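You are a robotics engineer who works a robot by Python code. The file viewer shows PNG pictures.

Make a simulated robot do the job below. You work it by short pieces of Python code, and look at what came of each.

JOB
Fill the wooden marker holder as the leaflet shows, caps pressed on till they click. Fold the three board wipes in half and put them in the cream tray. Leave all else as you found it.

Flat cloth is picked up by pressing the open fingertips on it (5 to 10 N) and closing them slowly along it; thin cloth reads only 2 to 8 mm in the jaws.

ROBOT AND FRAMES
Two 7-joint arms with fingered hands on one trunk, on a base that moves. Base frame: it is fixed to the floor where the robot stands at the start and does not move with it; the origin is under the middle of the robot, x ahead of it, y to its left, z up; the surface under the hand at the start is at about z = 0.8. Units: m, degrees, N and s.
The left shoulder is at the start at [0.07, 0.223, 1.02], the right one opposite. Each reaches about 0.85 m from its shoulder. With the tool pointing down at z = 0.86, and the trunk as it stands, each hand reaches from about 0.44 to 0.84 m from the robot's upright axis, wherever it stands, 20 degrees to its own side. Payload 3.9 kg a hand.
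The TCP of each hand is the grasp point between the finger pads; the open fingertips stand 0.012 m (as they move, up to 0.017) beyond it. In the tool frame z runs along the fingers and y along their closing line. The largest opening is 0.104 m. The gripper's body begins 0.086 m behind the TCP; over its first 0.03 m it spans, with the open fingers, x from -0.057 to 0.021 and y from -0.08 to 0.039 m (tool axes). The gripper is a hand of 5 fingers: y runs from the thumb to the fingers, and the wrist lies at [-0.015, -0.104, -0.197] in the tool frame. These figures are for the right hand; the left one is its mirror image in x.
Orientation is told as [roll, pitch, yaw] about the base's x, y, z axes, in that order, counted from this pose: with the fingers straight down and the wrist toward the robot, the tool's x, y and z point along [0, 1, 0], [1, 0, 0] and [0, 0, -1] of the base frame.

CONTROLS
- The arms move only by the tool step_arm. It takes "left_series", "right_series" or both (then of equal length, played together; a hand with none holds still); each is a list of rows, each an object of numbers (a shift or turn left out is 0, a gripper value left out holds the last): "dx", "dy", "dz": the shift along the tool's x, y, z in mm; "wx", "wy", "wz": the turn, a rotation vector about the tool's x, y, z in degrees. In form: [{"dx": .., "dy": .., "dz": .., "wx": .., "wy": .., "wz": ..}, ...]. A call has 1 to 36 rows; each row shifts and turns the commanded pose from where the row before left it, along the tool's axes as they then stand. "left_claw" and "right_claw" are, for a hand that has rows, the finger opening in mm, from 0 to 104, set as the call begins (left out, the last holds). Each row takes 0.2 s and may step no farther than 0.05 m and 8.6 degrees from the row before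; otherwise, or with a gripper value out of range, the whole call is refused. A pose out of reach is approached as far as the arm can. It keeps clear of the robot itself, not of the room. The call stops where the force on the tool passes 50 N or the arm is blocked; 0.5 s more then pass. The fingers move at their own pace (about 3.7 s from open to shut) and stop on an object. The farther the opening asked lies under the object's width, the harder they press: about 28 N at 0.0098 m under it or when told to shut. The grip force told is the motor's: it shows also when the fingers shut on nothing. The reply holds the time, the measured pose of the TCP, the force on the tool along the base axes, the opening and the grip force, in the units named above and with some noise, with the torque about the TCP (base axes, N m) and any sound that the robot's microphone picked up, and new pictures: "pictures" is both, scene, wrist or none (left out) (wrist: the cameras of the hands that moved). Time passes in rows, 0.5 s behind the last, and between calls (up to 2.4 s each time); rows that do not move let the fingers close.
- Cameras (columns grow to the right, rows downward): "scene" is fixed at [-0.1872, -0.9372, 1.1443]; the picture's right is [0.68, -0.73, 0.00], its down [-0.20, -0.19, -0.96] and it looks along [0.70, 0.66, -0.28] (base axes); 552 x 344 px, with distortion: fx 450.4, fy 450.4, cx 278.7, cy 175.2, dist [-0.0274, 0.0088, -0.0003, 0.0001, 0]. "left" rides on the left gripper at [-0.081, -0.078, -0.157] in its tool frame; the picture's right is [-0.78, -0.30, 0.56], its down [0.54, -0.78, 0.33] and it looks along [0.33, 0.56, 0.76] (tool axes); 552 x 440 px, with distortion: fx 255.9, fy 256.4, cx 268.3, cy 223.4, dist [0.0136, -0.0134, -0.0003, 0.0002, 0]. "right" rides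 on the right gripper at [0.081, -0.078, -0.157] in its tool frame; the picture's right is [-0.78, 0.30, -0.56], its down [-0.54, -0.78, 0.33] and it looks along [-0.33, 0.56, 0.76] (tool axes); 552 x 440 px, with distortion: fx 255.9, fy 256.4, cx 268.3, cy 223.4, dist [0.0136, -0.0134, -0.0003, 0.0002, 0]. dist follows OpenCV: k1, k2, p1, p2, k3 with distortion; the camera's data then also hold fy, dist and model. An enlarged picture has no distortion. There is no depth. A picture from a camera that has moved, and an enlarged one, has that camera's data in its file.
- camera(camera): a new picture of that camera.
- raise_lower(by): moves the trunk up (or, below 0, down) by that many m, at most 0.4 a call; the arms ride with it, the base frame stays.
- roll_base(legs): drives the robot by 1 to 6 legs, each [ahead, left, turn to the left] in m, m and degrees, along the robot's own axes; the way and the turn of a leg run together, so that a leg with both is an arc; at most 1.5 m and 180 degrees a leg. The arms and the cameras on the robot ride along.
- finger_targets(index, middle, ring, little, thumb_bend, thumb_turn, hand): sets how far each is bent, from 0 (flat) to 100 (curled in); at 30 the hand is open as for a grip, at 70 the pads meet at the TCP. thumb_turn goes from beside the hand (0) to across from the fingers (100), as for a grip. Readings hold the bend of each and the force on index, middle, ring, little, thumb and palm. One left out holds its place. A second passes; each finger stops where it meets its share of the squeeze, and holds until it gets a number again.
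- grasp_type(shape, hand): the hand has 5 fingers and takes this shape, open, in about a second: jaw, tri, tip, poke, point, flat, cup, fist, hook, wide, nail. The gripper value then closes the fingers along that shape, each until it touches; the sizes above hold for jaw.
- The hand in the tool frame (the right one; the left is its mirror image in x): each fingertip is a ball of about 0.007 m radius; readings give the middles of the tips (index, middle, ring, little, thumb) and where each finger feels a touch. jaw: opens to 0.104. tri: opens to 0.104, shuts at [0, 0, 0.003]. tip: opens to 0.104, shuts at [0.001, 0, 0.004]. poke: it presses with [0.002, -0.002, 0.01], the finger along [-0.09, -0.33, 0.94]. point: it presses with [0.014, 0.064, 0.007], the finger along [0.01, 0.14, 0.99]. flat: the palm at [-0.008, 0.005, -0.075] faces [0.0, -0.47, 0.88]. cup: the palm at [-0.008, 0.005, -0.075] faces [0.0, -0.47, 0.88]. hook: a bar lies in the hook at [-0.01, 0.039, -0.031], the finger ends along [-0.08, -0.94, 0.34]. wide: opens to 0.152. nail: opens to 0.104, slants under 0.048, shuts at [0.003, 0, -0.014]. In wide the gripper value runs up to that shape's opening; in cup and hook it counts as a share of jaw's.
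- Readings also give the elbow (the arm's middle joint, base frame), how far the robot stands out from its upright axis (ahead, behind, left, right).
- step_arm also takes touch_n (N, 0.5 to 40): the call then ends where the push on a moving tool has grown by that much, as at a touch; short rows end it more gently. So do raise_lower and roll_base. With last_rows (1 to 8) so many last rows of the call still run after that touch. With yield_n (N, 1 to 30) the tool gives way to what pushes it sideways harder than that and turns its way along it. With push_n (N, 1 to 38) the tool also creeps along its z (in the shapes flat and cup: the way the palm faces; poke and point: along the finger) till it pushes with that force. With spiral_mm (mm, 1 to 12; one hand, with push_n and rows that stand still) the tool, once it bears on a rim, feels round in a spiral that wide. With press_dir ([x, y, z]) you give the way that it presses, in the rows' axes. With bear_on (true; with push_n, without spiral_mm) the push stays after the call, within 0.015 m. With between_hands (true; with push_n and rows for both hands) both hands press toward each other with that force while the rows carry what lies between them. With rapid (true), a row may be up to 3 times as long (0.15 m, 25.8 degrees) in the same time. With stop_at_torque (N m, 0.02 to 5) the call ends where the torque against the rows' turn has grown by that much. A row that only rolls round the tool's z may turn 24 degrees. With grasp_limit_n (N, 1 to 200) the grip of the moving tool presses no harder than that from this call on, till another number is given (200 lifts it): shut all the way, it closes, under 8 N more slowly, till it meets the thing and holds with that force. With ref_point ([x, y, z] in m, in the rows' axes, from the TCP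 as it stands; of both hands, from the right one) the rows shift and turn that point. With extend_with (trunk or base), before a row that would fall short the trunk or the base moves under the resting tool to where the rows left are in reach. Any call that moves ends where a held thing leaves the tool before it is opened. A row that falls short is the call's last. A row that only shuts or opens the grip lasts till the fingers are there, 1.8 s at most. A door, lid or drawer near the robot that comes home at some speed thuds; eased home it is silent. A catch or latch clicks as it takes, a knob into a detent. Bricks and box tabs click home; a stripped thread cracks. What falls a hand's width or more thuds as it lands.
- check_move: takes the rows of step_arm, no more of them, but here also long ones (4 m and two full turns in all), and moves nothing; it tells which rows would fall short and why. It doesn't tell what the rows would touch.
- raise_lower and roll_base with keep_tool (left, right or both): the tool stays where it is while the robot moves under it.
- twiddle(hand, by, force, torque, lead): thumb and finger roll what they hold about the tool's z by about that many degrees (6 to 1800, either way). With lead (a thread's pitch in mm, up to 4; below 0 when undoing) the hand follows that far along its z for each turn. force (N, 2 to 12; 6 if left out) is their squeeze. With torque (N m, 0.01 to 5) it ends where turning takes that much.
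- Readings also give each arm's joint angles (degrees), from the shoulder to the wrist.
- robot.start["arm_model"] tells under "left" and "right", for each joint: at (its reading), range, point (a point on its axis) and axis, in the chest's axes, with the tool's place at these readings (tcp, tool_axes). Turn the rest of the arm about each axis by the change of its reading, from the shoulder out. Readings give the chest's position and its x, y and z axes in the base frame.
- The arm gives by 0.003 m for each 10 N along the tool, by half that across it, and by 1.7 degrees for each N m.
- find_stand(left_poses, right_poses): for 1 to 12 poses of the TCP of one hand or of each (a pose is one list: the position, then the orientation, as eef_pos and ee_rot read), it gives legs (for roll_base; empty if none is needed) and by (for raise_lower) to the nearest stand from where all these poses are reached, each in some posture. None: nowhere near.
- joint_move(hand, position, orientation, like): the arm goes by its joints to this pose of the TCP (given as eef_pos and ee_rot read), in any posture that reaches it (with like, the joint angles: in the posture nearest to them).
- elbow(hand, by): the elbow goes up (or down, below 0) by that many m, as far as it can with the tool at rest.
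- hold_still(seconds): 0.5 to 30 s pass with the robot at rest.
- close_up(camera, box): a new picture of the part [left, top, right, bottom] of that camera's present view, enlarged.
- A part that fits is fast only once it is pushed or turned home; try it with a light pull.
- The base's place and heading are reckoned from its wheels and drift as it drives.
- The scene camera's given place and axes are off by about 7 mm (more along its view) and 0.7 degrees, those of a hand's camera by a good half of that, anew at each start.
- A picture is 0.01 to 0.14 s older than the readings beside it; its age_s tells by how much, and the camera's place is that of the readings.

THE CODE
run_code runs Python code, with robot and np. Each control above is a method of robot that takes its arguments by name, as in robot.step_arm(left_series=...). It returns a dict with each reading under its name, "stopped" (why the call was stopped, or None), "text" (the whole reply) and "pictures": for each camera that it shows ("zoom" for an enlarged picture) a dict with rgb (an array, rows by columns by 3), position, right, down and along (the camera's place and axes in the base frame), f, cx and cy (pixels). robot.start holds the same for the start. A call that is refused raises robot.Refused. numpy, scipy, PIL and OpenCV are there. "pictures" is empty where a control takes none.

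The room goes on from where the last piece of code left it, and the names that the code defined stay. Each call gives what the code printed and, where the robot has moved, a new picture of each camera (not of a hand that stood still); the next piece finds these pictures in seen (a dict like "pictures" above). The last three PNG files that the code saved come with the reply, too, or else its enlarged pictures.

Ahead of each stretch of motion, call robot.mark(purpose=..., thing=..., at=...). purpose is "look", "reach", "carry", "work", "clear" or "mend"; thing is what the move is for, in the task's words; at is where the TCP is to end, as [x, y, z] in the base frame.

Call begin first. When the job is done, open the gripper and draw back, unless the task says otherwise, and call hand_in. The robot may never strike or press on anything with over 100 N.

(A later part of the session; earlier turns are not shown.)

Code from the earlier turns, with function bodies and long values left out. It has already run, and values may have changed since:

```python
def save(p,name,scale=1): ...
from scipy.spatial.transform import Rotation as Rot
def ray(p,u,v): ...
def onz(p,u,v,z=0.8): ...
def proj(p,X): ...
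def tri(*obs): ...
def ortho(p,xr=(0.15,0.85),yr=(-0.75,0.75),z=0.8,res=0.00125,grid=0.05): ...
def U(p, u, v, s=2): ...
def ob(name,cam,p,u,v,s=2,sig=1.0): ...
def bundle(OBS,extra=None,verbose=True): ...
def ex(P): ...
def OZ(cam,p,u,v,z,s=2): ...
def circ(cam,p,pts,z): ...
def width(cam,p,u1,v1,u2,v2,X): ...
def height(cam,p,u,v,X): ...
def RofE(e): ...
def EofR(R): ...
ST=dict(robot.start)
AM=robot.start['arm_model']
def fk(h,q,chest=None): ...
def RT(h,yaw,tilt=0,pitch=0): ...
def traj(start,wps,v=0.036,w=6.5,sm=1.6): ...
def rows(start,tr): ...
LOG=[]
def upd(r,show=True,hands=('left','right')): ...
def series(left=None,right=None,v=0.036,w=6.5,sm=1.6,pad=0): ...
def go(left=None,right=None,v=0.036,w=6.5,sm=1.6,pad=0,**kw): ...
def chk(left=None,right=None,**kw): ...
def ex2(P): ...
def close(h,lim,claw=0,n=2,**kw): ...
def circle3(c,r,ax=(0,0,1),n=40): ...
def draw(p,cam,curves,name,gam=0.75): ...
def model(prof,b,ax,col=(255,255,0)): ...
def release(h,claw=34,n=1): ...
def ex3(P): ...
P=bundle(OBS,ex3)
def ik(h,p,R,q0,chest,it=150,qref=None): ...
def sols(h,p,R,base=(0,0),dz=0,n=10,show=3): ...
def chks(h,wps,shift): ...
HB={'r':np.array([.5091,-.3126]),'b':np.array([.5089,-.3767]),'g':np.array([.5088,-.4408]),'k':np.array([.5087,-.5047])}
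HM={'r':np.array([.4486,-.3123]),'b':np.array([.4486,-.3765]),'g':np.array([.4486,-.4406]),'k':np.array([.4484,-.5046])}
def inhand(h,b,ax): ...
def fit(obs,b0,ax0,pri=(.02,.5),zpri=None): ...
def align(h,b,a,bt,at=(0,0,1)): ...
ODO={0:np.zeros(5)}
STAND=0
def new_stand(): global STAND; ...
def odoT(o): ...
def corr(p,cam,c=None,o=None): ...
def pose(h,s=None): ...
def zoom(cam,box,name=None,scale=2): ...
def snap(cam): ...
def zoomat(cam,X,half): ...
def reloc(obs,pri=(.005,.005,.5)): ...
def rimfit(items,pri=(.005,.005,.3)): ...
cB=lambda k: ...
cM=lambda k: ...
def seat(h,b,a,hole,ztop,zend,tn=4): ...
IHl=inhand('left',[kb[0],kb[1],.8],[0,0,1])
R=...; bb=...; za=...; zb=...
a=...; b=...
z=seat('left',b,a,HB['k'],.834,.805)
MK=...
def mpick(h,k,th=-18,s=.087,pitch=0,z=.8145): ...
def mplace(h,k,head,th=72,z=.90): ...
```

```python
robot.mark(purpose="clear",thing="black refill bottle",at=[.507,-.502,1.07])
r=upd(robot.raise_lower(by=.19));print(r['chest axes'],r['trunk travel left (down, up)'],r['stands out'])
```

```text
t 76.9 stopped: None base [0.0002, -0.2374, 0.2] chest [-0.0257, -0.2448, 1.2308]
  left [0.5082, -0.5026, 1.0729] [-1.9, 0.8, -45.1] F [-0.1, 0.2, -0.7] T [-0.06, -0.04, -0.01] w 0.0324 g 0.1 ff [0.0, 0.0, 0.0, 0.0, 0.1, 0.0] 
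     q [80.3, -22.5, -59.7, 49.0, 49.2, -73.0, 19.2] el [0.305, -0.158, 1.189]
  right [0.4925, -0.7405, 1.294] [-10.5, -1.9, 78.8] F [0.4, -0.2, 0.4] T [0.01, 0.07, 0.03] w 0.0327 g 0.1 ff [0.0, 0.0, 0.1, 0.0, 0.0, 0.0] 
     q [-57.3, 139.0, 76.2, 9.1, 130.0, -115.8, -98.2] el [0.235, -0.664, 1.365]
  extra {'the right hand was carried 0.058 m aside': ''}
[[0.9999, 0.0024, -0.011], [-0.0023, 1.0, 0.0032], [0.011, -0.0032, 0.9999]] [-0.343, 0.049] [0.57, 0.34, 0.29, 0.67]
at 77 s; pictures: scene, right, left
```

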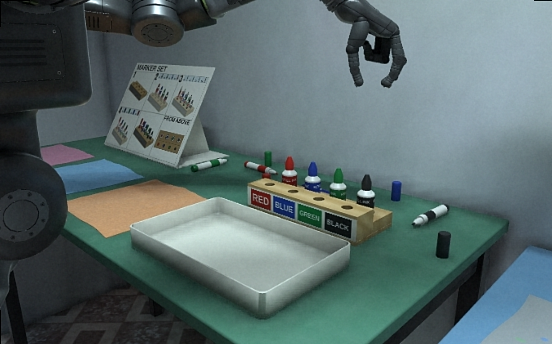

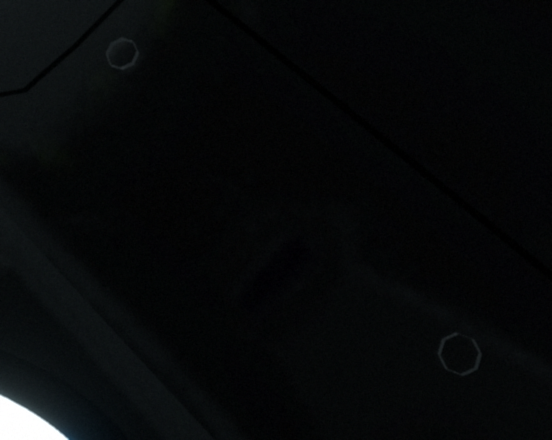

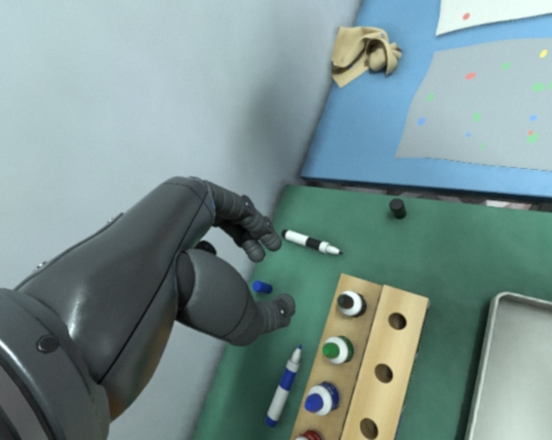

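```python
zs=zoom('scene',[0,90,240,300],'a.png')
S=corr(snap('scene'),'scene')
for u,v in [(20,211),(63,200),(68,190),(92,90)]:
    o,r_=ray(S,u,v);print((u,v),[np.round(o+r_*(y-o[1])/r_[1],3) for y in(-.35,-.32,-.29,-.24,-.16)])
CH0=(np.array(ST['chest position'])-[0.0002,-0.2374,0],np.array(ST['chest axes']).T)
for bx,by in((.05,-.32),):
    print('=== b',bx,by)
    for h,ps in(('left',mpick('left','g')),('left',mpick('left','b')),('left',mpick('left','r')),('left',mplace('left','g',-55)),('left',mplace('left','b',-50)),('left',mplace('left','r',-45)),('right',mpick('right','k')),('right',mplace('right','k',45))):
        sols(h,ps[0],ps[1],(bx,by),0,n=8,show=3)
```

```text
(20, 211) [array([-0.026, -0.35 ,  0.942]), array([-0.018, -0.32 ,  0.931]), array([-0.01 , -0.29 ,  0.921]), array([ 0.004, -0.24 ,  0.904]), array([ 0.025, -0.16 ,  0.876])]
(63, 200) [array([ 0.026, -0.35 ,  0.942]), array([ 0.037, -0.32 ,  0.932]), array([ 0.048, -0.29 ,  0.922]), array([ 0.066, -0.24 ,  0.904]), array([ 0.094, -0.16 ,  0.877])]
(68, 190) [array([ 0.034, -0.35 ,  0.954]), array([ 0.046, -0.32 ,  0.944]), array([ 0.057, -0.29 ,  0.934]), array([ 0.075, -0.24 ,  0.918]), array([ 0.105, -0.16 ,  0.892])]
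(92, 90) [array([ 0.082, -0.35 ,  1.079]), array([ 0.096, -0.32 ,  1.076]), array([ 0.11 , -0.29 ,  1.072]), array([ 0.132, -0.24 ,  1.067]), array([ 0.169, -0.16 ,  1.058])]
=== b 0.05 -0.32
left [0.592 0.032 0.815] base (0.05, -0.32) 6 sols 
     m19 q[ 68.  16. -83.  28.  47. -96. 101.] el[ 0.36 -0.03  1.11] 
     m18 q[ 56.   2.   5.  28. 139.  97. -99.] el[ 0.34 -0.09  1.06] 
     m16 q[ 78.  -7. 131.  28.  14.  72. -93.] el[ 0.38 -0.13  1.15]
left [ 0.582 -0.374  0.815] base (0.05, -0.32) 6 sols 
     m18 q[ 57.  -5. -82.  61.  15. -81.  62.] el[ 0.34 -0.15  1.06] 
     m18 q[ 67.  -5. -99.  61.  30. -77.  72.] el[ 0.36 -0.15  1.1 ] 
     m17 q[  72.   -6. -108.   61.   38.  -73.   77.] el[ 0.37 -0.15  1.12]
left [ 0.629 -0.129  0.815] base (0.05, -0.32) 6 sols 
     m47 q[ 53.  28. -71.  78.  19. -68.  47.] el[0.3  0.03 1.06] 
     m43 q[ 39.  20. -46.  78.   6. -72.  30.] el[ 0.27 -0.    1.  ] 
     m36 q[ 33.  13. -31.  78.  -3. -72.  20.] el[ 0.25 -0.04  0.97]
left [ 0.449 -0.441  0.9  ] base (0.05, -0.32) 6 sols 
     m26 q[ 11.   9. -65. 104. -51. -56. 146.] el[ 0.13 -0.07  0.91] 
     m22 q[ -4.  -1. -49. 104. -54. -40. 130.] el[ 0.05 -0.12  0.9 ] 
     m22 q[ -4.  -1. -48. 104. 126.  40. -51.] el[ 0.05 -0.12  0.9 ]
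left [ 0.449 -0.376  0.9  ] base (0.05, -0.32) 6 sols 
     m32 q[ 21.  21. -77. 111. 132.  69. -22.] el[ 0.18 -0.    0.94] 
     m29 q[ -7.   6. -45. 111. -54. -42. 133.] el[ 0.03 -0.08  0.9 ] 
     m29 q[ -7.   6. -45. 111. 126.  42. -47.] el[ 0.03 -0.08  0.9 ]
left [ 0.449 -0.312  0.9  ] base (0.05, -0.32) 5 sols 
     m27 q[-10.  12. -41. 117. -54. -43. 136.] el[ 0.02 -0.05  0.91] 
     m27 q[-13.   9. -38. 117. 127.  40. -48.] el[ 0.   -0.06  0.91] 
     m4 q[-27. -19. -16. 117. -19. -17.  74.] el[-0.06 -0.21  0.95]
right [ 0.597 -0.581  0.815] base (0.05, -0.32) 5 sols 
     m42 q[ 34.  29. -21.  68.  70. -73. -90.] el[ 0.24 -0.7   1.  ] 
     m40 q[ 68.  47. -95.  68. 124. -39. -95.] el[ 0.28 -0.77  1.14] 
     m32 q[  32.   19.   -3.   68. -125.   83.   85.] el[ 0.24 -0.65  0.98]
right [ 0.448 -0.505  0.9  ] base (0.05, -0.32) 8 sols 
     m20 q[-22.  32. -18. 124. 143.  28. -41.] el[-0.03 -0.72  0.96] 
     m20 q[ 14.  59. -69. 124. 129.  57.   1.] el[ 0.11 -0.82  1.05] 
     m20 q[-26.   9.  -2. 124.   6. -21.  80.] el[-0.06 -0.6   0.93]
at 77 s; pictures: a.png
```

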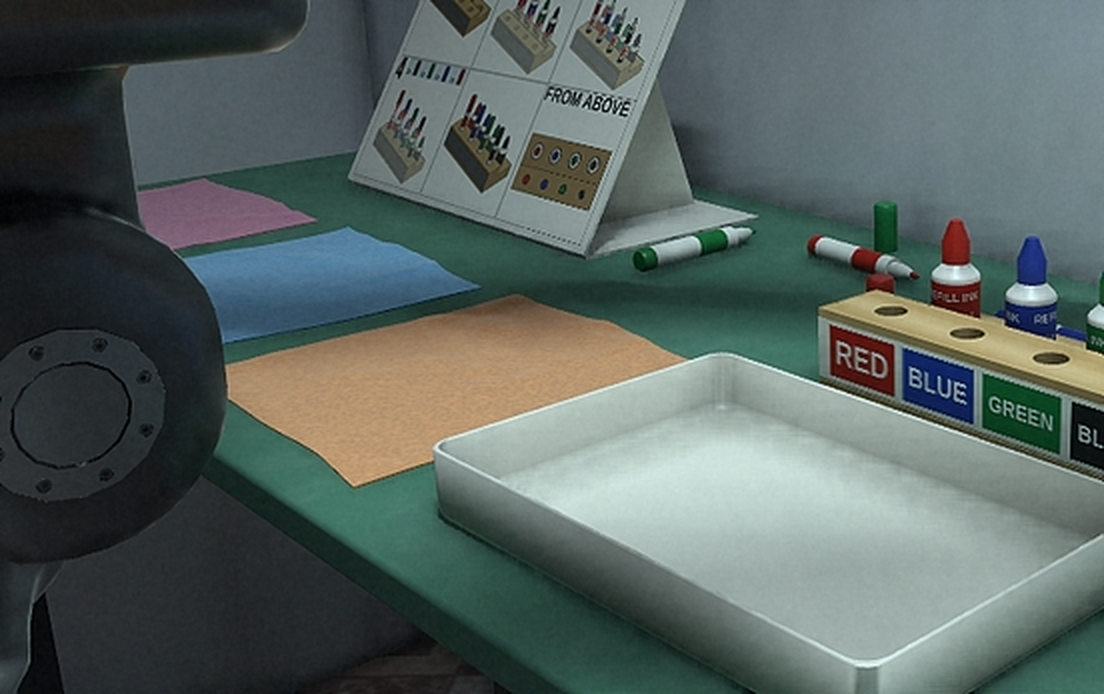

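```python
SH=np.array([.06,-.073,0])
def up(ps,d): return (ps[0]+np.array(d),ps[1])
g0=mpick('left','g');g1=mplace('left','g',-55);b0=mpick('left','b',pitch=10);b1=mplace('left','b',-50);r0=mpick('left','r');r1=mplace('left','r',-45)
k0=mpick('right','k');k1=mplace('right','k',45)
print('blue pick z axis',b0[1][:,2])
chks('left',[([.53,-.25,1.0],RT('left',20,-5)),up(g0,[0,-.025,.08]),g0,up(g0,[0,-.025,.08]),([.50,-.2,.98],RT('left',60,30)),up(g1,[0,0,.07]),g1,up(g1,[-.04,.04,.06]),([.56,-.35,.97],RT('left',5,10)),up(b0,[0,0,.1]),b0],SH)
chks('right',[up(k0,[0,0,.12]),k0,up(k0,[0,0,.12]),([.50,-.58,.98],RT('right',25,30)),up(k1,[0,0,.07]),k1],SH)
```

```text
blue pick z axis [ 0.1862  0.2968 -0.9366]
left [ 0.06  -0.073  0.   ] every row is in reach
left 
right [ 0.06  -0.073  0.   ] right hand would fall short: row 1, 2, 3, 4, 5, 6 (row 1: joint 1, 5 at its end (1 is at the shoulder); short by 0.019 m and 0.0 degrees; another posture of the arm reaches the last pose; with extend_with the robot looks for a place from which the rows are in reach)
right
at 77 s; pictures: scene
```

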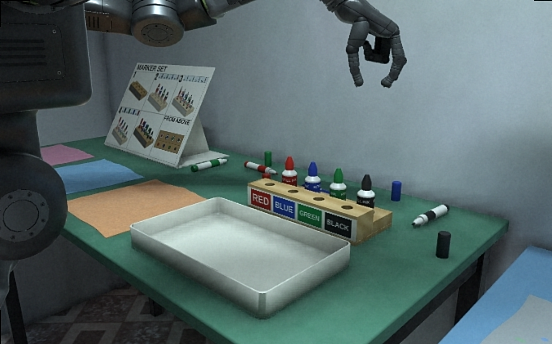

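```python
def simpath(h,q0,wps,base,gain=.15,show=True):
    ch=(CH0[0]+[base[0],base[1],0],CH0[1]);rg=np.array(AM[h]['range']);mid=rg.mean(1);hw=(rg[:,1]-rg[:,0])/2
    q=np.array(q0,float);q,e,pts=ik(h,wps[0][0],wps[0][1],q,ch);out=[(q.copy(),e,pts[3])]
    for a,b in zip(wps[:-1],wps[1:]):
        em=0
        for p,R in traj(a,[b],v=.02,w=4,sm=.01):
            tp,tR,pts,axs=fk(h,q,ch);J=np.vstack([np.cross(axs,tp-pts).T,0.2*axs.T]);n=np.linalg.svd(J)[2][-1]
            x=(q-mid)/hw;g=-(x**5)/hw*3000*gain
            q=q+n*np.clip(n@g,-4,4)
            q,e,pts=ik(h,p,R,q,ch,30);em=max(em,e)
        out.append((q.copy(),em,pts[3]))
    if show:
        for q,e,el in out: print('   ',q.round(),'err %.3f'%e,'el',el.round(2))
    return out
wR=[up(k0,[0,0,.10]),k0,up(k0,[0,0,.12]),(np.array([.50,-.58,.98]),RT('right',25,30)),up(k1,[0,0,.07]),k1]
for q0 in([34,29,-21,68,70,-73,-90],[68,47,-95,68,124,-39,-95],[73,52,-81,61,-56,51,75]):
    print(q0);simpath('right',q0,wR,(.06,-.31))
print('left');b0=mpick('left','b',pitch=-10)
wL=[(pose('left')[0]+SH,pose('left')[1]),(np.array([.53,-.25,1.0]),RT('left',20,-5)),up(g0,[0,-.025,.08]),g0,up(g0,[0,-.025,.08]),(np.array([.50,-.2,.98]),RT('left',60,30)),up(g1,[0,0,.07]),g1,up(g1,[-.04,.04,.06]),(np.array([.56,-.35,.97]),RT('left',5,10)),up(b0,[0,0,.1]),b0,up(b0,[0,0,.14]),up(b1,[0,0,.07]),b1]
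o=simpath('left',ST['left_joint angles'],wL,(.06,-.31))
```

```text
[34, 29, -21, 68, 70, -73, -90]
    [ 38.  35. -18.  81.  73. -83. -78.] err 0.000 el [ 0.25 -0.72  1.02]
    [ 33.  31. -21.  70.  72. -73. -90.] err 0.000 el [ 0.24 -0.7   1.  ]
    [ 40.  36. -20.  82.  75. -84. -76.] err 0.000 el [ 0.26 -0.73  1.03]
    [ 23.  47.  -6. 101.  82. -80.   3.] err 0.000 el [ 0.18 -0.78  1.03]
    [-24.  -5.   9. 137.  26. -40.  53.] err 0.000 el [-0.05 -0.51  0.93]
    [-27.  -0.   6. 125.  31. -24.  50.] err 0.000 el [-0.06 -0.54  0.93]
[68, 47, -95, 68, 124, -39, -95]
    [ 81.  55. -97.  81. 120. -45. -83.] err 0.000 el [ 0.28 -0.8   1.19]
    [ 67.  49. -93.  70. 123. -40. -95.] err 0.000 el [ 0.28 -0.77  1.14]
    [ 80.  56. -92.  82. 117. -48. -80.] err 0.000 el [ 0.27 -0.8   1.19]
    [ 81.  74. -94. 101. 119. -41.  -5.] err 0.000 el [ 0.18 -0.85  1.21]
    [ -7.  59. -38. 137. -38. -51. 161.] err 0.000 el [ 0.07 -0.81  1.05]
    [-12.  51. -37. 124. -51. -42. 168.] err 0.000 el [ 0.04 -0.79  1.02]
[73, 52, -81, 61, -56, 51, 75]
    [ 76.  55. -90.  81. -64.  47.  99.] err 0.000 el [ 0.27 -0.8   1.18]
    [ 64.  49. -88.  70. -61.  41.  87.] err 0.000 el [ 0.28 -0.77  1.13]
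    [ 77.  56. -89.  82. -65.  49. 101.] err 0.000 el [ 0.27 -0.8   1.18]
    [  98.   72. -115.  101.  -54.   36.  170.] err 0.000 el [ 0.19 -0.85  1.24]
    [  6.  65. -53. 137. -40. -57. 170.] err 0.001 el [ 0.1  -0.83  1.08]
    [-10.  53. -40. 124. -52. -44. 170.] err 0.000 el [ 0.05 -0.79  1.02]
left
    [ 89. -21. -76.  46.  67. -65.  23.] err 0.000 el [ 0.37 -0.23  1.23]
    [  86.   22.  -91.  106.   50. -102.   99.] err 0.000 el [0.38 0.01 1.21]
    [  80.   24.  -98.   51.   65. -106.  113.] err 0.000 el [0.37 0.02 1.17]
    [  72.   19. -100.   36.   63.  -95.  108.] err 0.000 el [ 0.37 -0.01  1.13]
    [  80.   24.  -99.   51.   66. -106.  113.] err 0.000 el [0.37 0.02 1.17]
    [  84.   32. -101.  126.   37. -105.  163.] err 0.000 el [0.36 0.06 1.19]
    [  54.   11. -102.  114.  -26.  -91.  170.] err 0.000 el [ 0.33 -0.05  1.03]
    [ 40.  12. -98. 104. -38. -80. 170.] err 0.000 el [ 0.28 -0.04  0.98]
    [ 37.  19. -94. 123. -40. -87. 159.] err 0.000 el [ 0.26 -0.01  0.98]
    [ 73.  17. -81.  98.  38. -83.  88.] err 0.000 el [ 0.38 -0.02  1.14]
    [ 78.  -5. -92.  65.  47. -87.  61.] err 0.000 el [ 0.39 -0.14  1.16]
    [ 69.  -9. -97.  53.  42. -76.  62.] err 0.000 el [ 0.37 -0.16  1.11]
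    [ 81.  -4. -89.  67.  49. -91.  60.] err 0.000 el [ 0.39 -0.14  1.18]
    [ 36.  21. -87. 122. -37. -85. 157.] err 0.000 el [0.25 0.   0.98]
    [ 29.  21. -88. 111. -45. -77. 164.] err 0.000 el [0.22 0.01 0.96]
at 77 s; pictures: none, as the robot has not moved
```

```python
def jpath(h,q0,q1,base,n=11):
    ch=(CH0[0]+[base[0],base[1],0],CH0[1])
    for t in np.linspace(0,1,n):
        q=np.array(q0)*(1-t)+np.array(q1)*t;tp,tR,pts,axs=fk(h,q,ch)
        s=1 if h=='right' else -1
        H=np.array([[0,.065,-.03],[-.058*s,.05,-.05],[.02*s,.05,-.05],[0,0,.012],[.1*s,-.09,-.17]])@tR.T+tp
        print(round(t,1),'tcp',tp.round(2),'max x',H[:,0].max().round(3),'min z',H[:,2].min().round(3),'wrist',pts[5].round(2),'el',pts[3].round(2))
jpath('right',ST['right_joint angles'],[38,35,-18,81,73,-83,-78],(.06,-.31))
```

```text
0.0 tcp [ 0.55 -0.81  1.3 ] max x 0.607 min z 1.284 wrist [ 0.51 -0.92  1.49] el [ 0.3  -0.74  1.36]
0.1 tcp [ 0.49 -0.9   1.3 ] max x 0.556 min z 1.289 wrist [ 0.43 -0.98  1.5 ] el [ 0.24 -0.78  1.37]
0.2 tcp [ 0.43 -0.98  1.28] max x 0.498 min z 1.265 wrist [ 0.36 -1.03  1.48] el [ 0.19 -0.82  1.36]
0.3 tcp [ 0.37 -1.03  1.22] max x 0.445 min z 1.211 wrist [ 0.31 -1.07  1.43] el [ 0.14 -0.85  1.32]
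0.4 tcp [ 0.33 -1.05  1.15] max x 0.409 min z 1.135 wrist [ 0.28 -1.1   1.36] el [ 0.11 -0.86  1.28]
0.5 tcp [ 0.32 -1.05  1.06] max x 0.4 min z 1.047 wrist [ 0.28 -1.1   1.27] el [ 0.09 -0.87  1.22]
0.6 tcp [ 0.34 -1.01  0.97] max x 0.422 min z 0.962 wrist [ 0.31 -1.07  1.18] el [ 0.09 -0.86  1.16]
0.7 tcp [ 0.39 -0.94  0.91] max x 0.471 min z 0.896 wrist [ 0.36 -1.01  1.11] el [ 0.11 -0.84  1.11]
0.8 tcp [ 0.46 -0.84  0.87] max x 0.536 min z 0.86 wrist [ 0.43 -0.93  1.08] el [ 0.15 -0.81  1.06]
0.9 tcp [ 0.54 -0.72  0.88] max x 0.599 min z 0.864 wrist [ 0.5  -0.81  1.07] el [ 0.2  -0.77  1.03]
1.0 tcp [ 0.6  -0.58  0.92] max x 0.641 min z 0.909 wrist [ 0.54 -0.68  1.11] el [ 0.25 -0.72  1.03]
at 77 s; pictures: none, as the robot has not moved
```

```python
robot.mark(purpose="reach",thing="green and black markers",at=g0[0].tolist())
r=upd(robot.roll_base(legs=[[.06,-.073,0]]));new_stand()
wpL=[([.53,-.25,1.0],RT('left',20,-5)),up(g0,[0,-.025,.075])]
r=chk(left=wpL,w=7.5,v=.04)
if 'every row is in reach' in r:
    go(left=wpL,w=7.5,v=.04,left_claw=40)
    def rep(p,R):
        Ro,to=odoT(ODO[STAND]);return (Ro.T@(np.array(p)-to)).tolist(),EofR(Ro.T@R).tolist()
    pp,ee=rep(*up(k0,[0,0,.12]))
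    r=upd(robot.joint_move(hand='right',position=pp,orientation=ee,like=[40,36,-20,82,75,-84,-76]))
```

```text
t 80.2 stopped: None base [0.0599, -0.3131, -0.4] chest [0.0329, -0.3153, 1.2328]
  left [0.5678, -0.5723, 1.0748] [-1.8, 0.7, -45.0] F [0.1, 0.1, -0.8] T [-0.07, -0.01, -0.01] w 0.0321 g 0.1 ff [0.1, 0.0, 0.0, 0.0, 0.1, 0.0] 
     q [89.4, -19.2, -77.8, 48.8, 68.2, -64.4, 24.6] el [0.374, -0.215, 1.231]
  right [0.5517, -0.8099, 1.2956] [-10.6, -1.9, 79.0] F [0.1, -0.7, 0.1] T [0.07, 0.02, 0.02] w 0.0327 g 0.1 ff [0.0, 0.0, 0.1, 0.1, 0.0, 0.1] 
     q [-57.6, 136.8, 81.7, 13.5, 125.6, -114.7, -96.0] el [0.289, -0.745, 1.364]
rows 20
every row is in reach
left fingertips at the last pose, as now bent (base frame): [[0.596, 0.033, 0.882], [0.579, 0.033, 0.887], [0.583, 0.003, 0.948], [0.575, 0.002, 0.958], [0.589, -0.014, 0.886]]
t 84.6 stopped: None base [0.0599, -0.3132, -0.4] chest [0.034, -0.3142, 1.2333]
  left [0.5887, 0.0105, 0.889] [18.1, -0.3, 91.5] F [0.3, -0.1, -0.4] T [0.03, 0.05, 0.01] w 0.0396 g 0.0 ff [0.0, 0.1, 0.0, 0.0, 0.0, 0.0] 
     q [79.6, 23.8, -99.9, 51.2, 66.3, -105.2, 113.9] el [0.372, 0.025, 1.172]
  extra {"left joints allow a turn about the tool's z of": [170.0, -20.0]}
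t 89.7 stopped: None base [0.0599, -0.3132, -0.4] chest [0.034, -0.3132, 1.2326]
  left [0.5894, 0.011, 0.8889] [18.0, -0.3, 91.4] F [0.3, 0.3, -0.1] T [-0.04, 0.04, 0.03] w 0.0396 g 0.1 ff [0.0, 0.0, 0.0, 0.1, 0.0, 0.1] 
     q [79.7, 23.7, -100.0, 51.2, 66.3, -105.2, 113.8] el [0.372, 0.025, 1.172]
  right [0.5952, -0.5767, 0.9347] [-17.8, 0.2, 85.8] F [0.5, -0.3, 0.2] T [0.04, 0.09, 0.04] w 0.0327 g 0.0 ff [0.0, 0.0, 0.0, 0.0, 0.0, 0.0] 
     q [39.2, 36.4, -19.6, 83.0, 74.2, -83.7, -75.6] el [0.255, -0.724, 1.036]
at 90 s; pictures: scene, right, left
```

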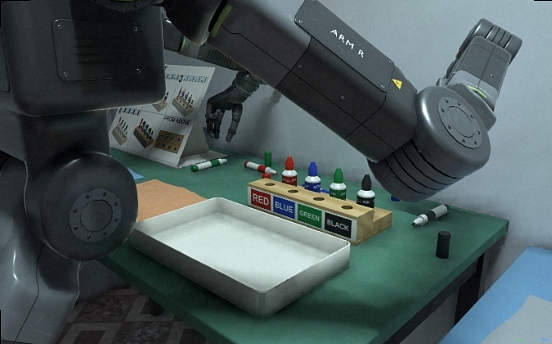

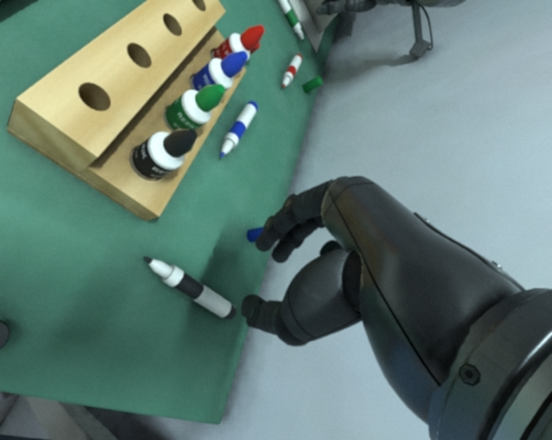

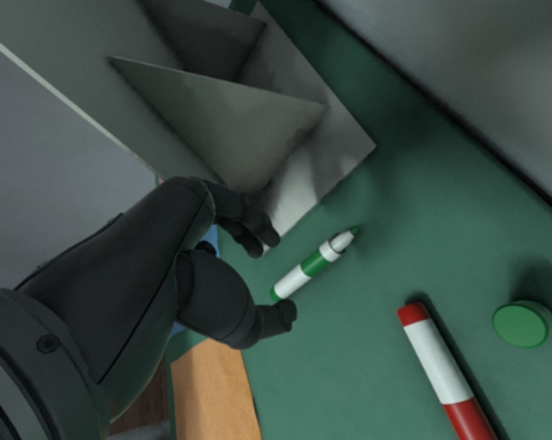

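```python
z8=zoom('right',[370,0,470,80],'a.png')
z9=zoom('left',[255,130,455,320],'b.png')
z10=zoom('right',[0,40,330,330],'c.png')
print(corr(z9,'left')['position'])
for nm,p_,cam,ns in(('z9',z9,'left',('gtip','lfBR')),('z10',z10,'right',('ktip','hBR','hFR','mh_k','btip'))):
    print({n:(proj(corr(p_,cam),P[n])[0]*2+.5).round() for n in ns})
```

```text
[ 0.7183 -0.0699  1.0128]
{'gtip': array([557., 447.]), 'lfBR': array([641.,  67.])}
{'ktip': array([487., 657.]), 'hBR': array([533., 533.]), 'hFR': array([ 90., 169.]), 'mh_k': array([337., 169.]), 'btip': array([722., 355.])}
at 90 s; pictures: a.png, b.png, c.png
```

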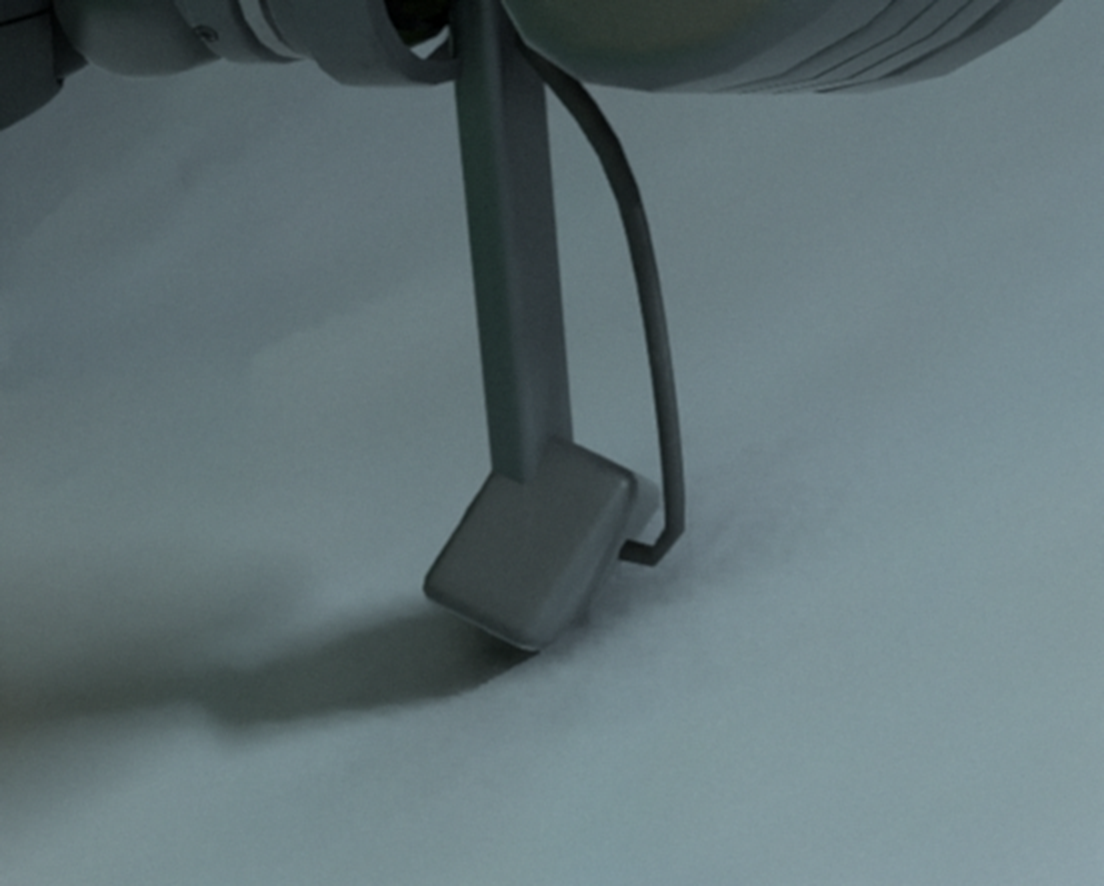

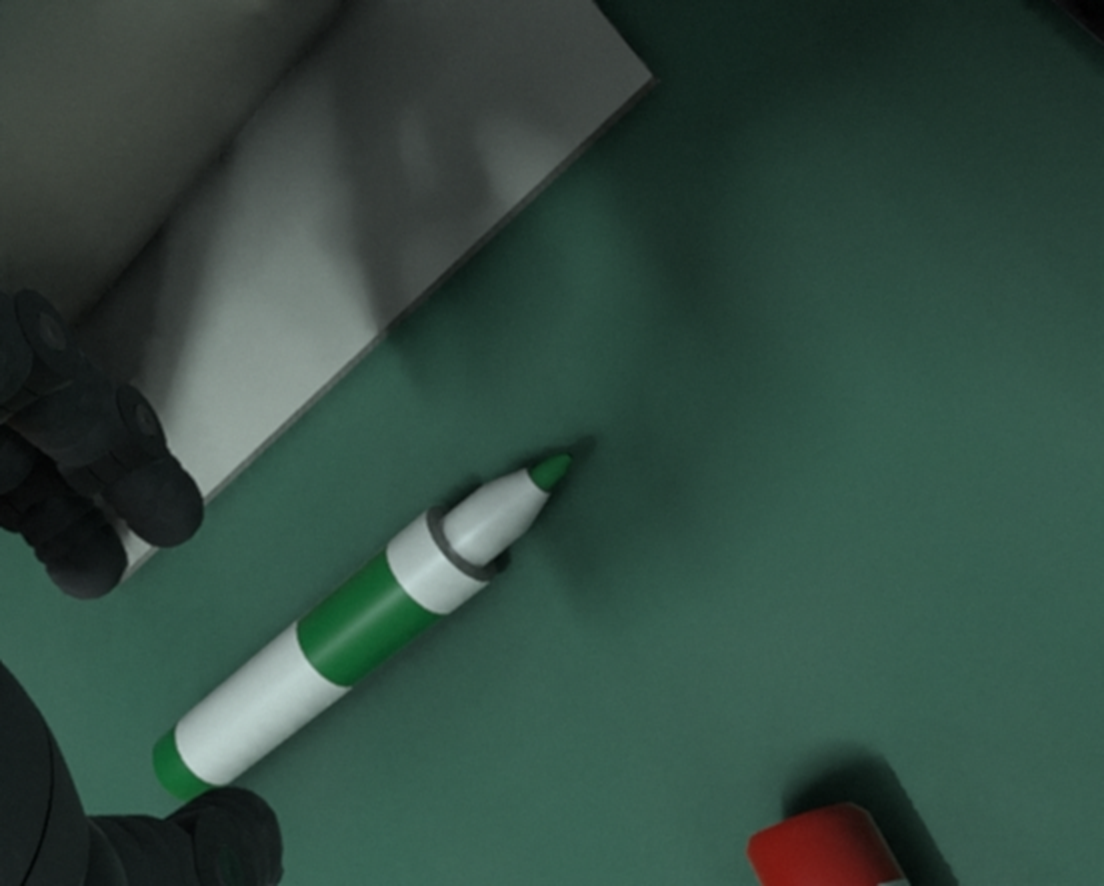

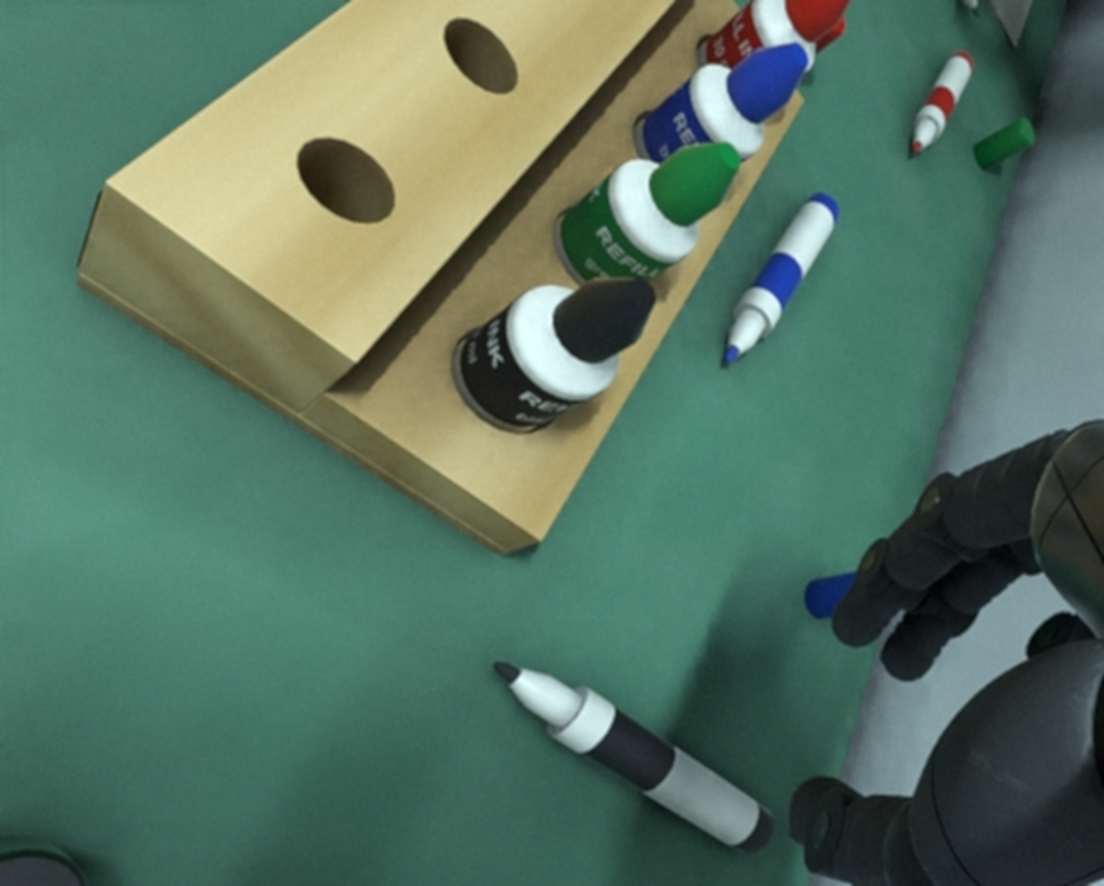

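```python
reloc([('left',z9,P['gtip'],571,456),('left',z9,P['lfBR'],655,77),('right',z10,P['ktip'],494,665),('right',z10,P['hBR'],541,541),('right',z10,P['hFR'],107,181),('right',z10,P['mh_k'],346,180),('right',z10,P['btip'],724,366)])
MRK=[(0,.0085),(.011,.009),(.0595,.009),(.0885,.009),(.102,.009),(.102,.0066),(.124,.0028),(.131,.0005)]
def fitlying(cam,p,tip,sil,k):
    t,e=MK[k];d=np.r_[(e-t)/np.linalg.norm(e-t),0]
    tp=OZ(cam,p,*tip,.8088);mids=[(OZ(cam,p,*a,.8088)+OZ(cam,p,*b,.8088))/2 for a,b in sil]
    A=np.array([tp]+mids)[:,:2];u,s,vt=np.linalg.svd(A-A.mean(0));dd=vt[0]*np.sign(vt[0]@d[:2])
    e2=A.mean(0)+dd*((tp[:2]-A.mean(0))@dd);print(k,'tip',e2,'dir',dd,'was',e,d[:2],'along',[(m[:2]-e2)@dd+.13 for m in mids]);MK[k]=(e2-dd*.13,e2)
fitlying('left',z9,(571,456),[((387,550),(445,615)),((297,622),(353,686)),((175,728),(228,785))],'g')
fitlying('right',z10,(494,665),[((617,707),(587,753)),((675,745),(645,793)),((762,806),(738,847))],'k')
g0=mpick('left','g',th=-12,s=.085,z=.814);k0=mpick('right','k',th=-18,s=.087,z=.8145)
print(g0[0],EofR(g0[1]),k0[0],EofR(k0[1]))
```

```text
odo [-0.0011 -0.0018 -0.1444  0.0599 -0.3131] step [-0.0028  0.0016 -0.0364] res px [-0.6 -6.2 -0.4 -8.4 -0.6 -0.  -1.   0.4 -2.2  2.  -0.3  1.2  0.7 -2.2]
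g tip [0.6311 0.0305] dir [0.9995 0.032 ] was [0.632  0.0328] [0.9997 0.0241] along [np.float64(0.08672234442490503), np.float64(0.057248406764989684), np.float64(0.009934422302580084)]
k tip [ 0.5562 -0.5774] dir [-0.9978  0.0661] was [ 0.556 -0.578] [-0.9975  0.0713] along [np.float64(0.08574406280123159), np.float64(0.0572861577020989), np.float64(0.00672858956065385)]
[0.587  0.0291 0.8141] [12.      0.     91.8363] [ 0.5979 -0.5801  0.8145] [-18.       0.      86.2088]
at 90 s; pictures: none, as the robot has not moved
```

```python
go(left=[(g0[0]+[0,-.004,.028],g0[1],.016),(*g0,.012)],right=[(k0[0]+[0,0,.03],k0[1],.03),(*k0,.012)],left_claw=34,right_claw=34)
for h in('left','right'):
    p,R=pose(h);print(h,p,[(p+R@np.array(t)).round(4) for t in np.array(ST[h+'_fingertips'])[[0,1,4]]])
```

```text
t 92.3 stopped: None base [0.0599, -0.3132, -0.4] chest [0.033, -0.313, 1.2326]
  left [0.5872, 0.0315, 0.8138] [12.2, 0.1, 91.9] F [0.3, 0.2, 2.4] T [0.11, 0.04, 0.03] w 0.0363 g 0.0 ff [2.7, 0.0, 0.0, 0.0, 0.0, 0.0] 
     q [72.2, 25.0, -99.5, 49.4, 61.2, -94.4, 118.6] el [0.359, 0.032, 1.134]
  right [0.6004, -0.5765, 0.8164] [-18.1, -0.5, 86.3] F [0.9, -0.2, 4.8] T [0.11, 0.13, 0.04] w 0.033 g 0.1 ff [4.3, 0.0, 0.0, 0.0, 0.1, 0.1] 
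     q [33.4, 31.3, -21.2, 68.8, 72.9, -72.6, -90.7] el [0.243, -0.699, 1.005]
  extra {'left_touch': [[-0.013, 0.0249, 0.0105], None, None, None, None], 'right_touch': [[0.013, 0.0247, 0.0121], None, None, None, None], "left joints allow a turn about the tool's z of": [160.0, -20.0], "right joints allow a turn about the tool's z of": [110.0, -110.0]}
left [0.587  0.0283 0.8138] [array([0.5944, 0.0525, 0.8087]), array([0.5761, 0.0518, 0.8111]), array([0.5866, 0.0034, 0.8108])]
right [ 0.5987 -0.5797  0.8164] [array([ 0.5926, -0.5549,  0.8101]), array([ 0.61  , -0.5562,  0.8154]), array([ 0.5979, -0.6039,  0.8135])]
at 92 s; pictures: scene, right, left
```

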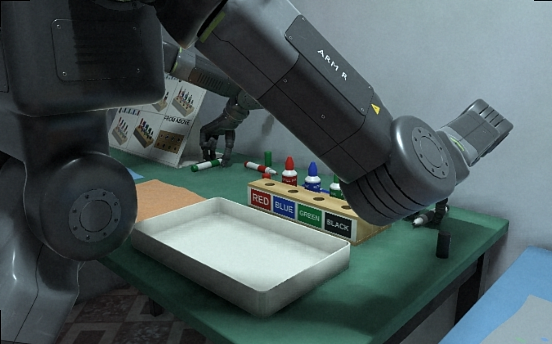

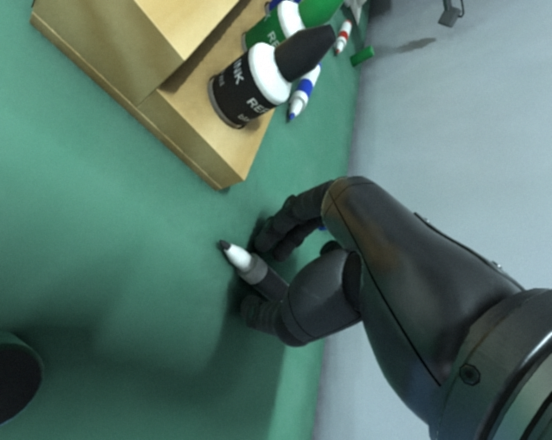

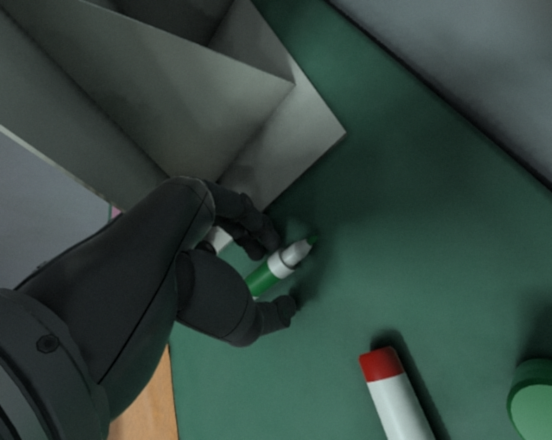

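```python
p,R=pose('right');piv=p+R@np.array(ST['right_fingertips'][0])
R2=R@Rot.from_euler('y',6,degrees=True).as_matrix();p2=piv+R2@R.T@(p-piv)+[0,0,.0006]
S=dict(right_series=rows((p,R),[(p2,R2)])+[dict(dx=0.0)]*6,left_series=[dict(dx=0.0)]*7)
r=upd(robot.step_arm(**S,left_claw=0,right_claw=0,grasp_limit_n=14))
for h in('left','right'):
    p,R=pose(h);print(h,p,[(p+R@np.array(t)).round(4) for t in np.array(ST[h+'_fingertips'])[[0,1,4]]])
def mk3(k):
    t,e=MK[k];d=np.r_[(e-t)/np.linalg.norm(e-t),0];return np.r_[t,.8088],d
for h,k,n in(('left','g','a.png'),('right','k','b.png')):
    t,d=mk3(k);zz=zoomat(h,t+d*.095,60);draw(zz,h,model(MRK,t,d),n,.6)
```

```text
t 94.1 stopped: None base [0.0599, -0.3132, -0.4] chest [0.0326, -0.3126, 1.2326]
  left [0.5875, 0.0336, 0.8153] [12.1, -0.1, 92.1] F [0.5, 2.9, 4.9] T [0.16, 0.02, 0.06] w 0.0144 g 13.6 ff [7.9, 1.2, 0.0, 0.1, 3.8, 0.0] 
     q [72.3, 25.0, -99.5, 49.2, 61.1, -94.5, 118.6] el [0.359, 0.032, 1.134]
  right [0.6006, -0.5757, 0.8151] [-12.0, -0.3, 86.6] F [0.0, 0.7, 3.4] T [0.1, 0.1, 0.01] w 0.015 g 14.0 ff [9.6, 5.5, 0.0, 0.0, 12.5, 0.0] 
     q [38.3, 29.6, -23.2, 61.9, 73.2, -77.6, -89.8] el [0.264, -0.69, 1.016]
  extra {'left_mean force': [-0.47, 2.62, 5.39], 'left_touch': [[-0.0121, 0.0128, 0.0107], [0.0089, 0.0095, 0.0049], None, None, [-0.0001, -0.0107, 0.0042]], 'right_mean force': [0.36, 0.76, 2.85], 'right_touch': [[0.0109, 0.0109, 0.0046], [-0.008, 0.0093, 0.0053], None, None, [0.001, -0.0089, 0.0028]], "left joints allow a turn about the tool's z of": [160.0, -20.0], "right joints allow a turn about the tool's z of": [130.0, -100.0]}
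left [0.5873 0.0304 0.8153] [array([0.5943, 0.0443, 0.8087]), array([0.5772, 0.0452, 0.8139]), array([0.5877, 0.0145, 0.8126])]
right [ 0.5989 -0.5789  0.8151] [array([ 0.5923, -0.5647,  0.8096]), array([ 0.6087, -0.5656,  0.8142]), array([ 0.599 , -0.593 ,  0.8113])]
at 94 s; pictures: scene, right, left, a.png, b.png
```

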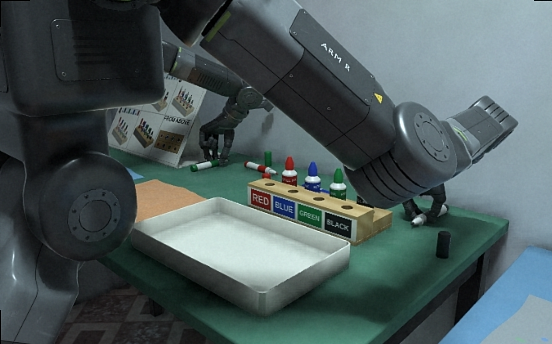

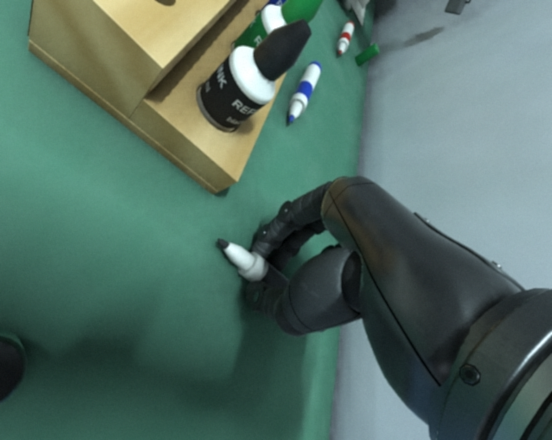

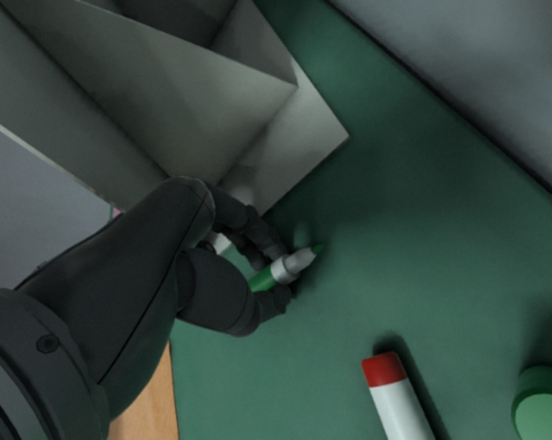

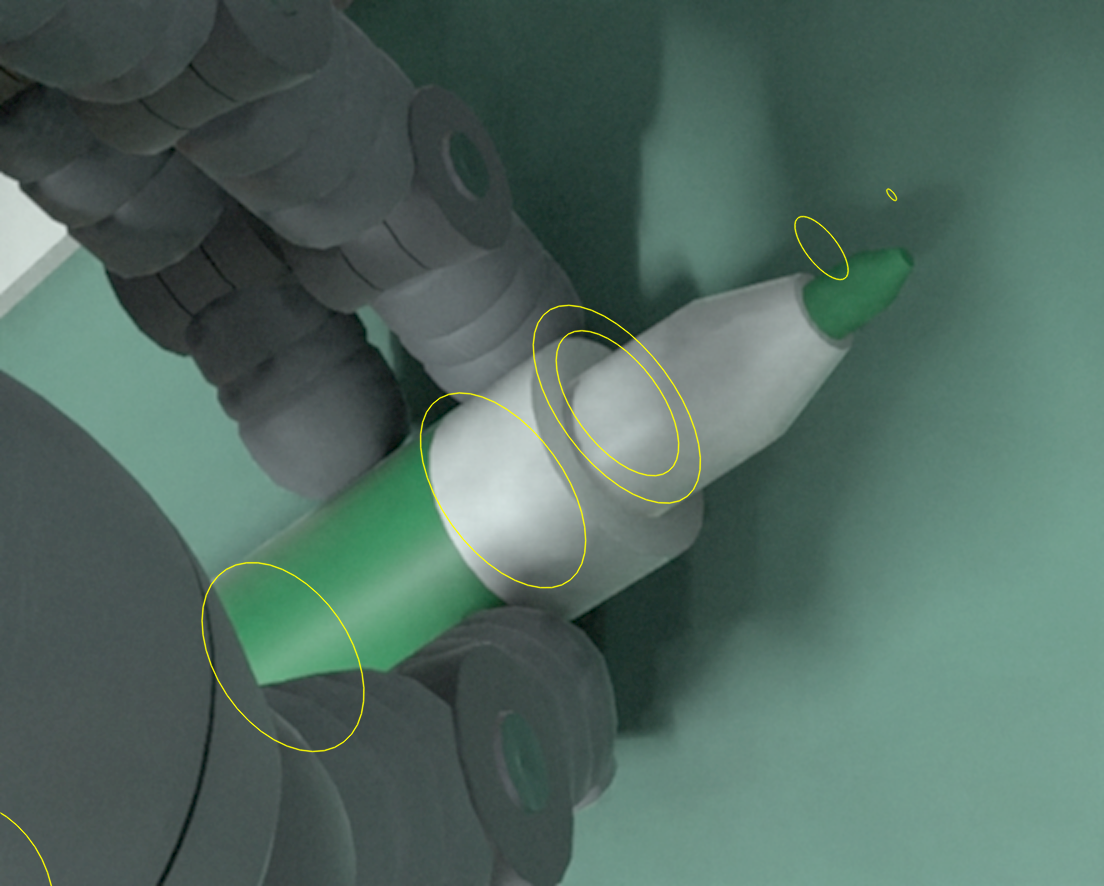

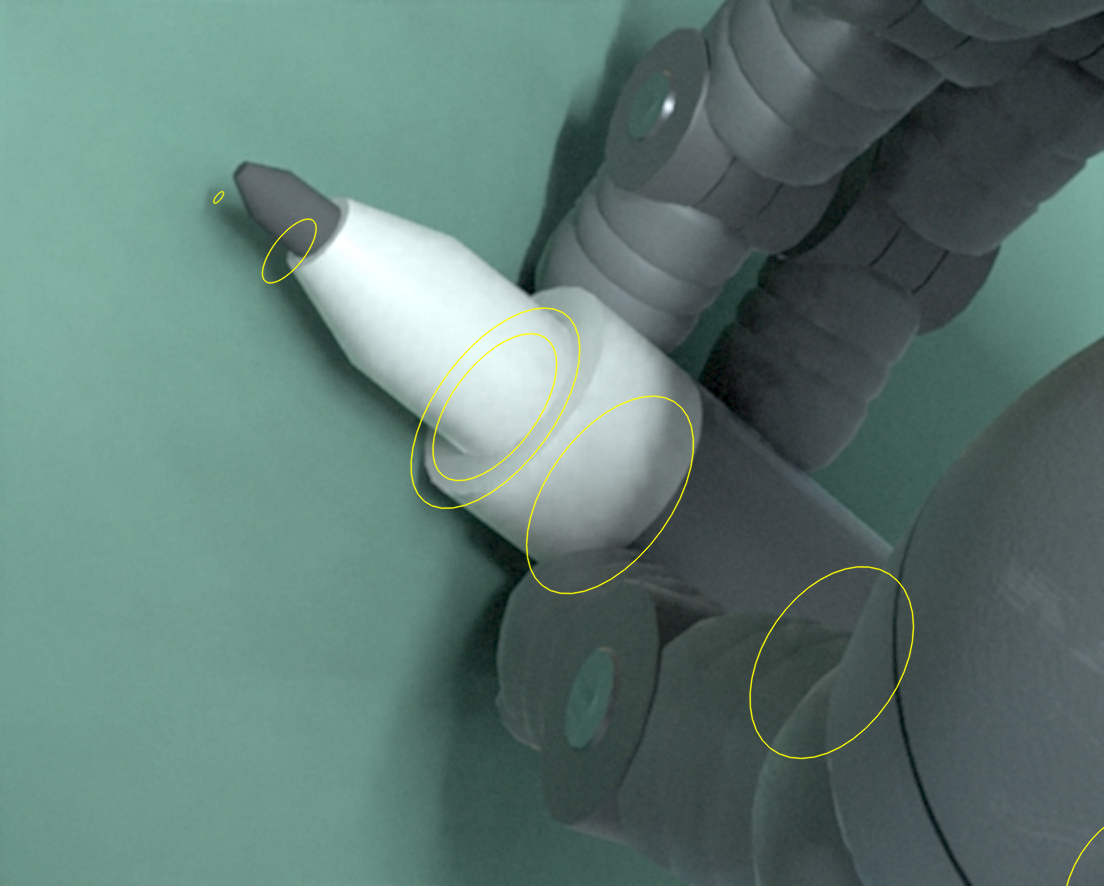

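```python
IHr=inhand('right',mk3('k')[0]+[.0,-.002,0],[-.9978,.0661,0]);IHl=inhand('left',*mk3('g'))
def nominal(h,th=-12,s=.087):
    sg=1 if h=='right' else -1
    m=np.array([sg*np.cos(np.radians(th)),0,np.sin(np.radians(th))]);return np.array([0,0,.0055])-m*s,m
IHr=nominal('right');IHl=nominal('left',s=.085);print(IHr,IHl)
def placepose(h,IH,k,head,ztail):
    R=RT(h,head+(90 if h=='left' else -90),78)
    a=R@IH[1];c=np.cross(a,[0,0,1.]);R=Rot.from_rotvec(c/max(np.linalg.norm(c),1e-9)*np.arctan2(np.linalg.norm(c),a[2])).as_matrix()@R
    return np.r_[HM[k],ztail]-R@IH[0],R
kp=placepose('right',IHr,'k',45,.864)
pl,Rl_=pose('left');pr,Rr_=pose('right')
wpL=[(pl+[-.002,-.004,.03],Rl_,.016),(pl+[-.012,-.03,.085],Rl_,.03),([.50,-.13,.985],RT('left',62,30)),([.42,-.25,.985],RT('left',35,78))]
wpR=[(pr+[0,0,.03],Rr_,.016),(pr+[-.01,0,.11],Rr_,.03),([.50,-.60,.98],RT('right',25,30)),(kp[0]+[-.012,-.015,.02],kp[1]),(*kp,.018)]
r=chk(left=wpL,right=wpR,w=7)
if 'every row is in reach' in r:
    robot.mark(purpose="carry",thing="black marker (green one lifted too)",at=(kp[0]-[0,0,.05]).tolist())
    go(left=wpL,right=wpR,w=7)
```

```text
(array([-0.0851,  0.    ,  0.0236]), array([ 0.9781,  0.    , -0.2079])) (array([0.0831, 0.    , 0.0232]), array([-0.9781,  0.    , -0.2079]))
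rows 31
every row is in reach
left fingertips at the last pose, as now bent (base frame): [[0.436, -0.246, 0.993], [0.433, -0.241, 0.975], [0.38, -0.204, 0.972], [0.375, -0.197, 0.962], [0.409, -0.26, 0.984]]
right fingertips at the last pose, as now bent (base frame): [[0.46, -0.512, 0.959], [0.457, -0.515, 0.941], [0.395, -0.547, 0.939], [0.39, -0.553, 0.929], [0.438, -0.494, 0.95]]
t 101.6 stopped: None base [0.0599, -0.3132, -0.4] chest [0.0303, -0.3122, 1.2326]
  left [0.421, -0.2482, 0.9847] [-78.3, 0.3, 35.1] F [-1.8, 1.6, 0.2] T [0.0, 0.05, -0.13] w 0.0126 g 9.4 ff [6.0, 2.8, 0.0, 0.0, 8.6, 0.0] 
     q [32.2, 50.6, -86.8, 135.7, -46.7, -67.8, 172.4] el [0.188, 0.151, 1.043]
  right [0.4461, -0.5061, 0.95] [78.1, -0.3, -44.8] F [0.9, -0.9, 0.9] T [-0.07, 0.13, 0.1] w 0.0147 g 13.7 ff [6.4, 5.6, 0.0, 0.0, 12.2, 0.0] 
     q [-27.4, -0.1, 8.0, 129.4, 37.4, -25.1, 49.3] el [-0.064, -0.539, 0.934]
  extra {'left_touch': [[-0.0087, 0.0083, 0.0053], [0.0085, 0.0097, 0.0065], None, None, [-0.0012, -0.0106, 0.0036]], 'right_touch': [[0.0087, 0.0102, 0.0034], [-0.0084, 0.0098, 0.0051], None, None, [-0.0004, -0.0091, 0.0033]], "left joints allow a turn about the tool's z of": [220.0, -110.0], "right joints allow a turn about the tool's z of": [10.0, -300.0]}
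at 102 s; pictures: scene, right, left
```

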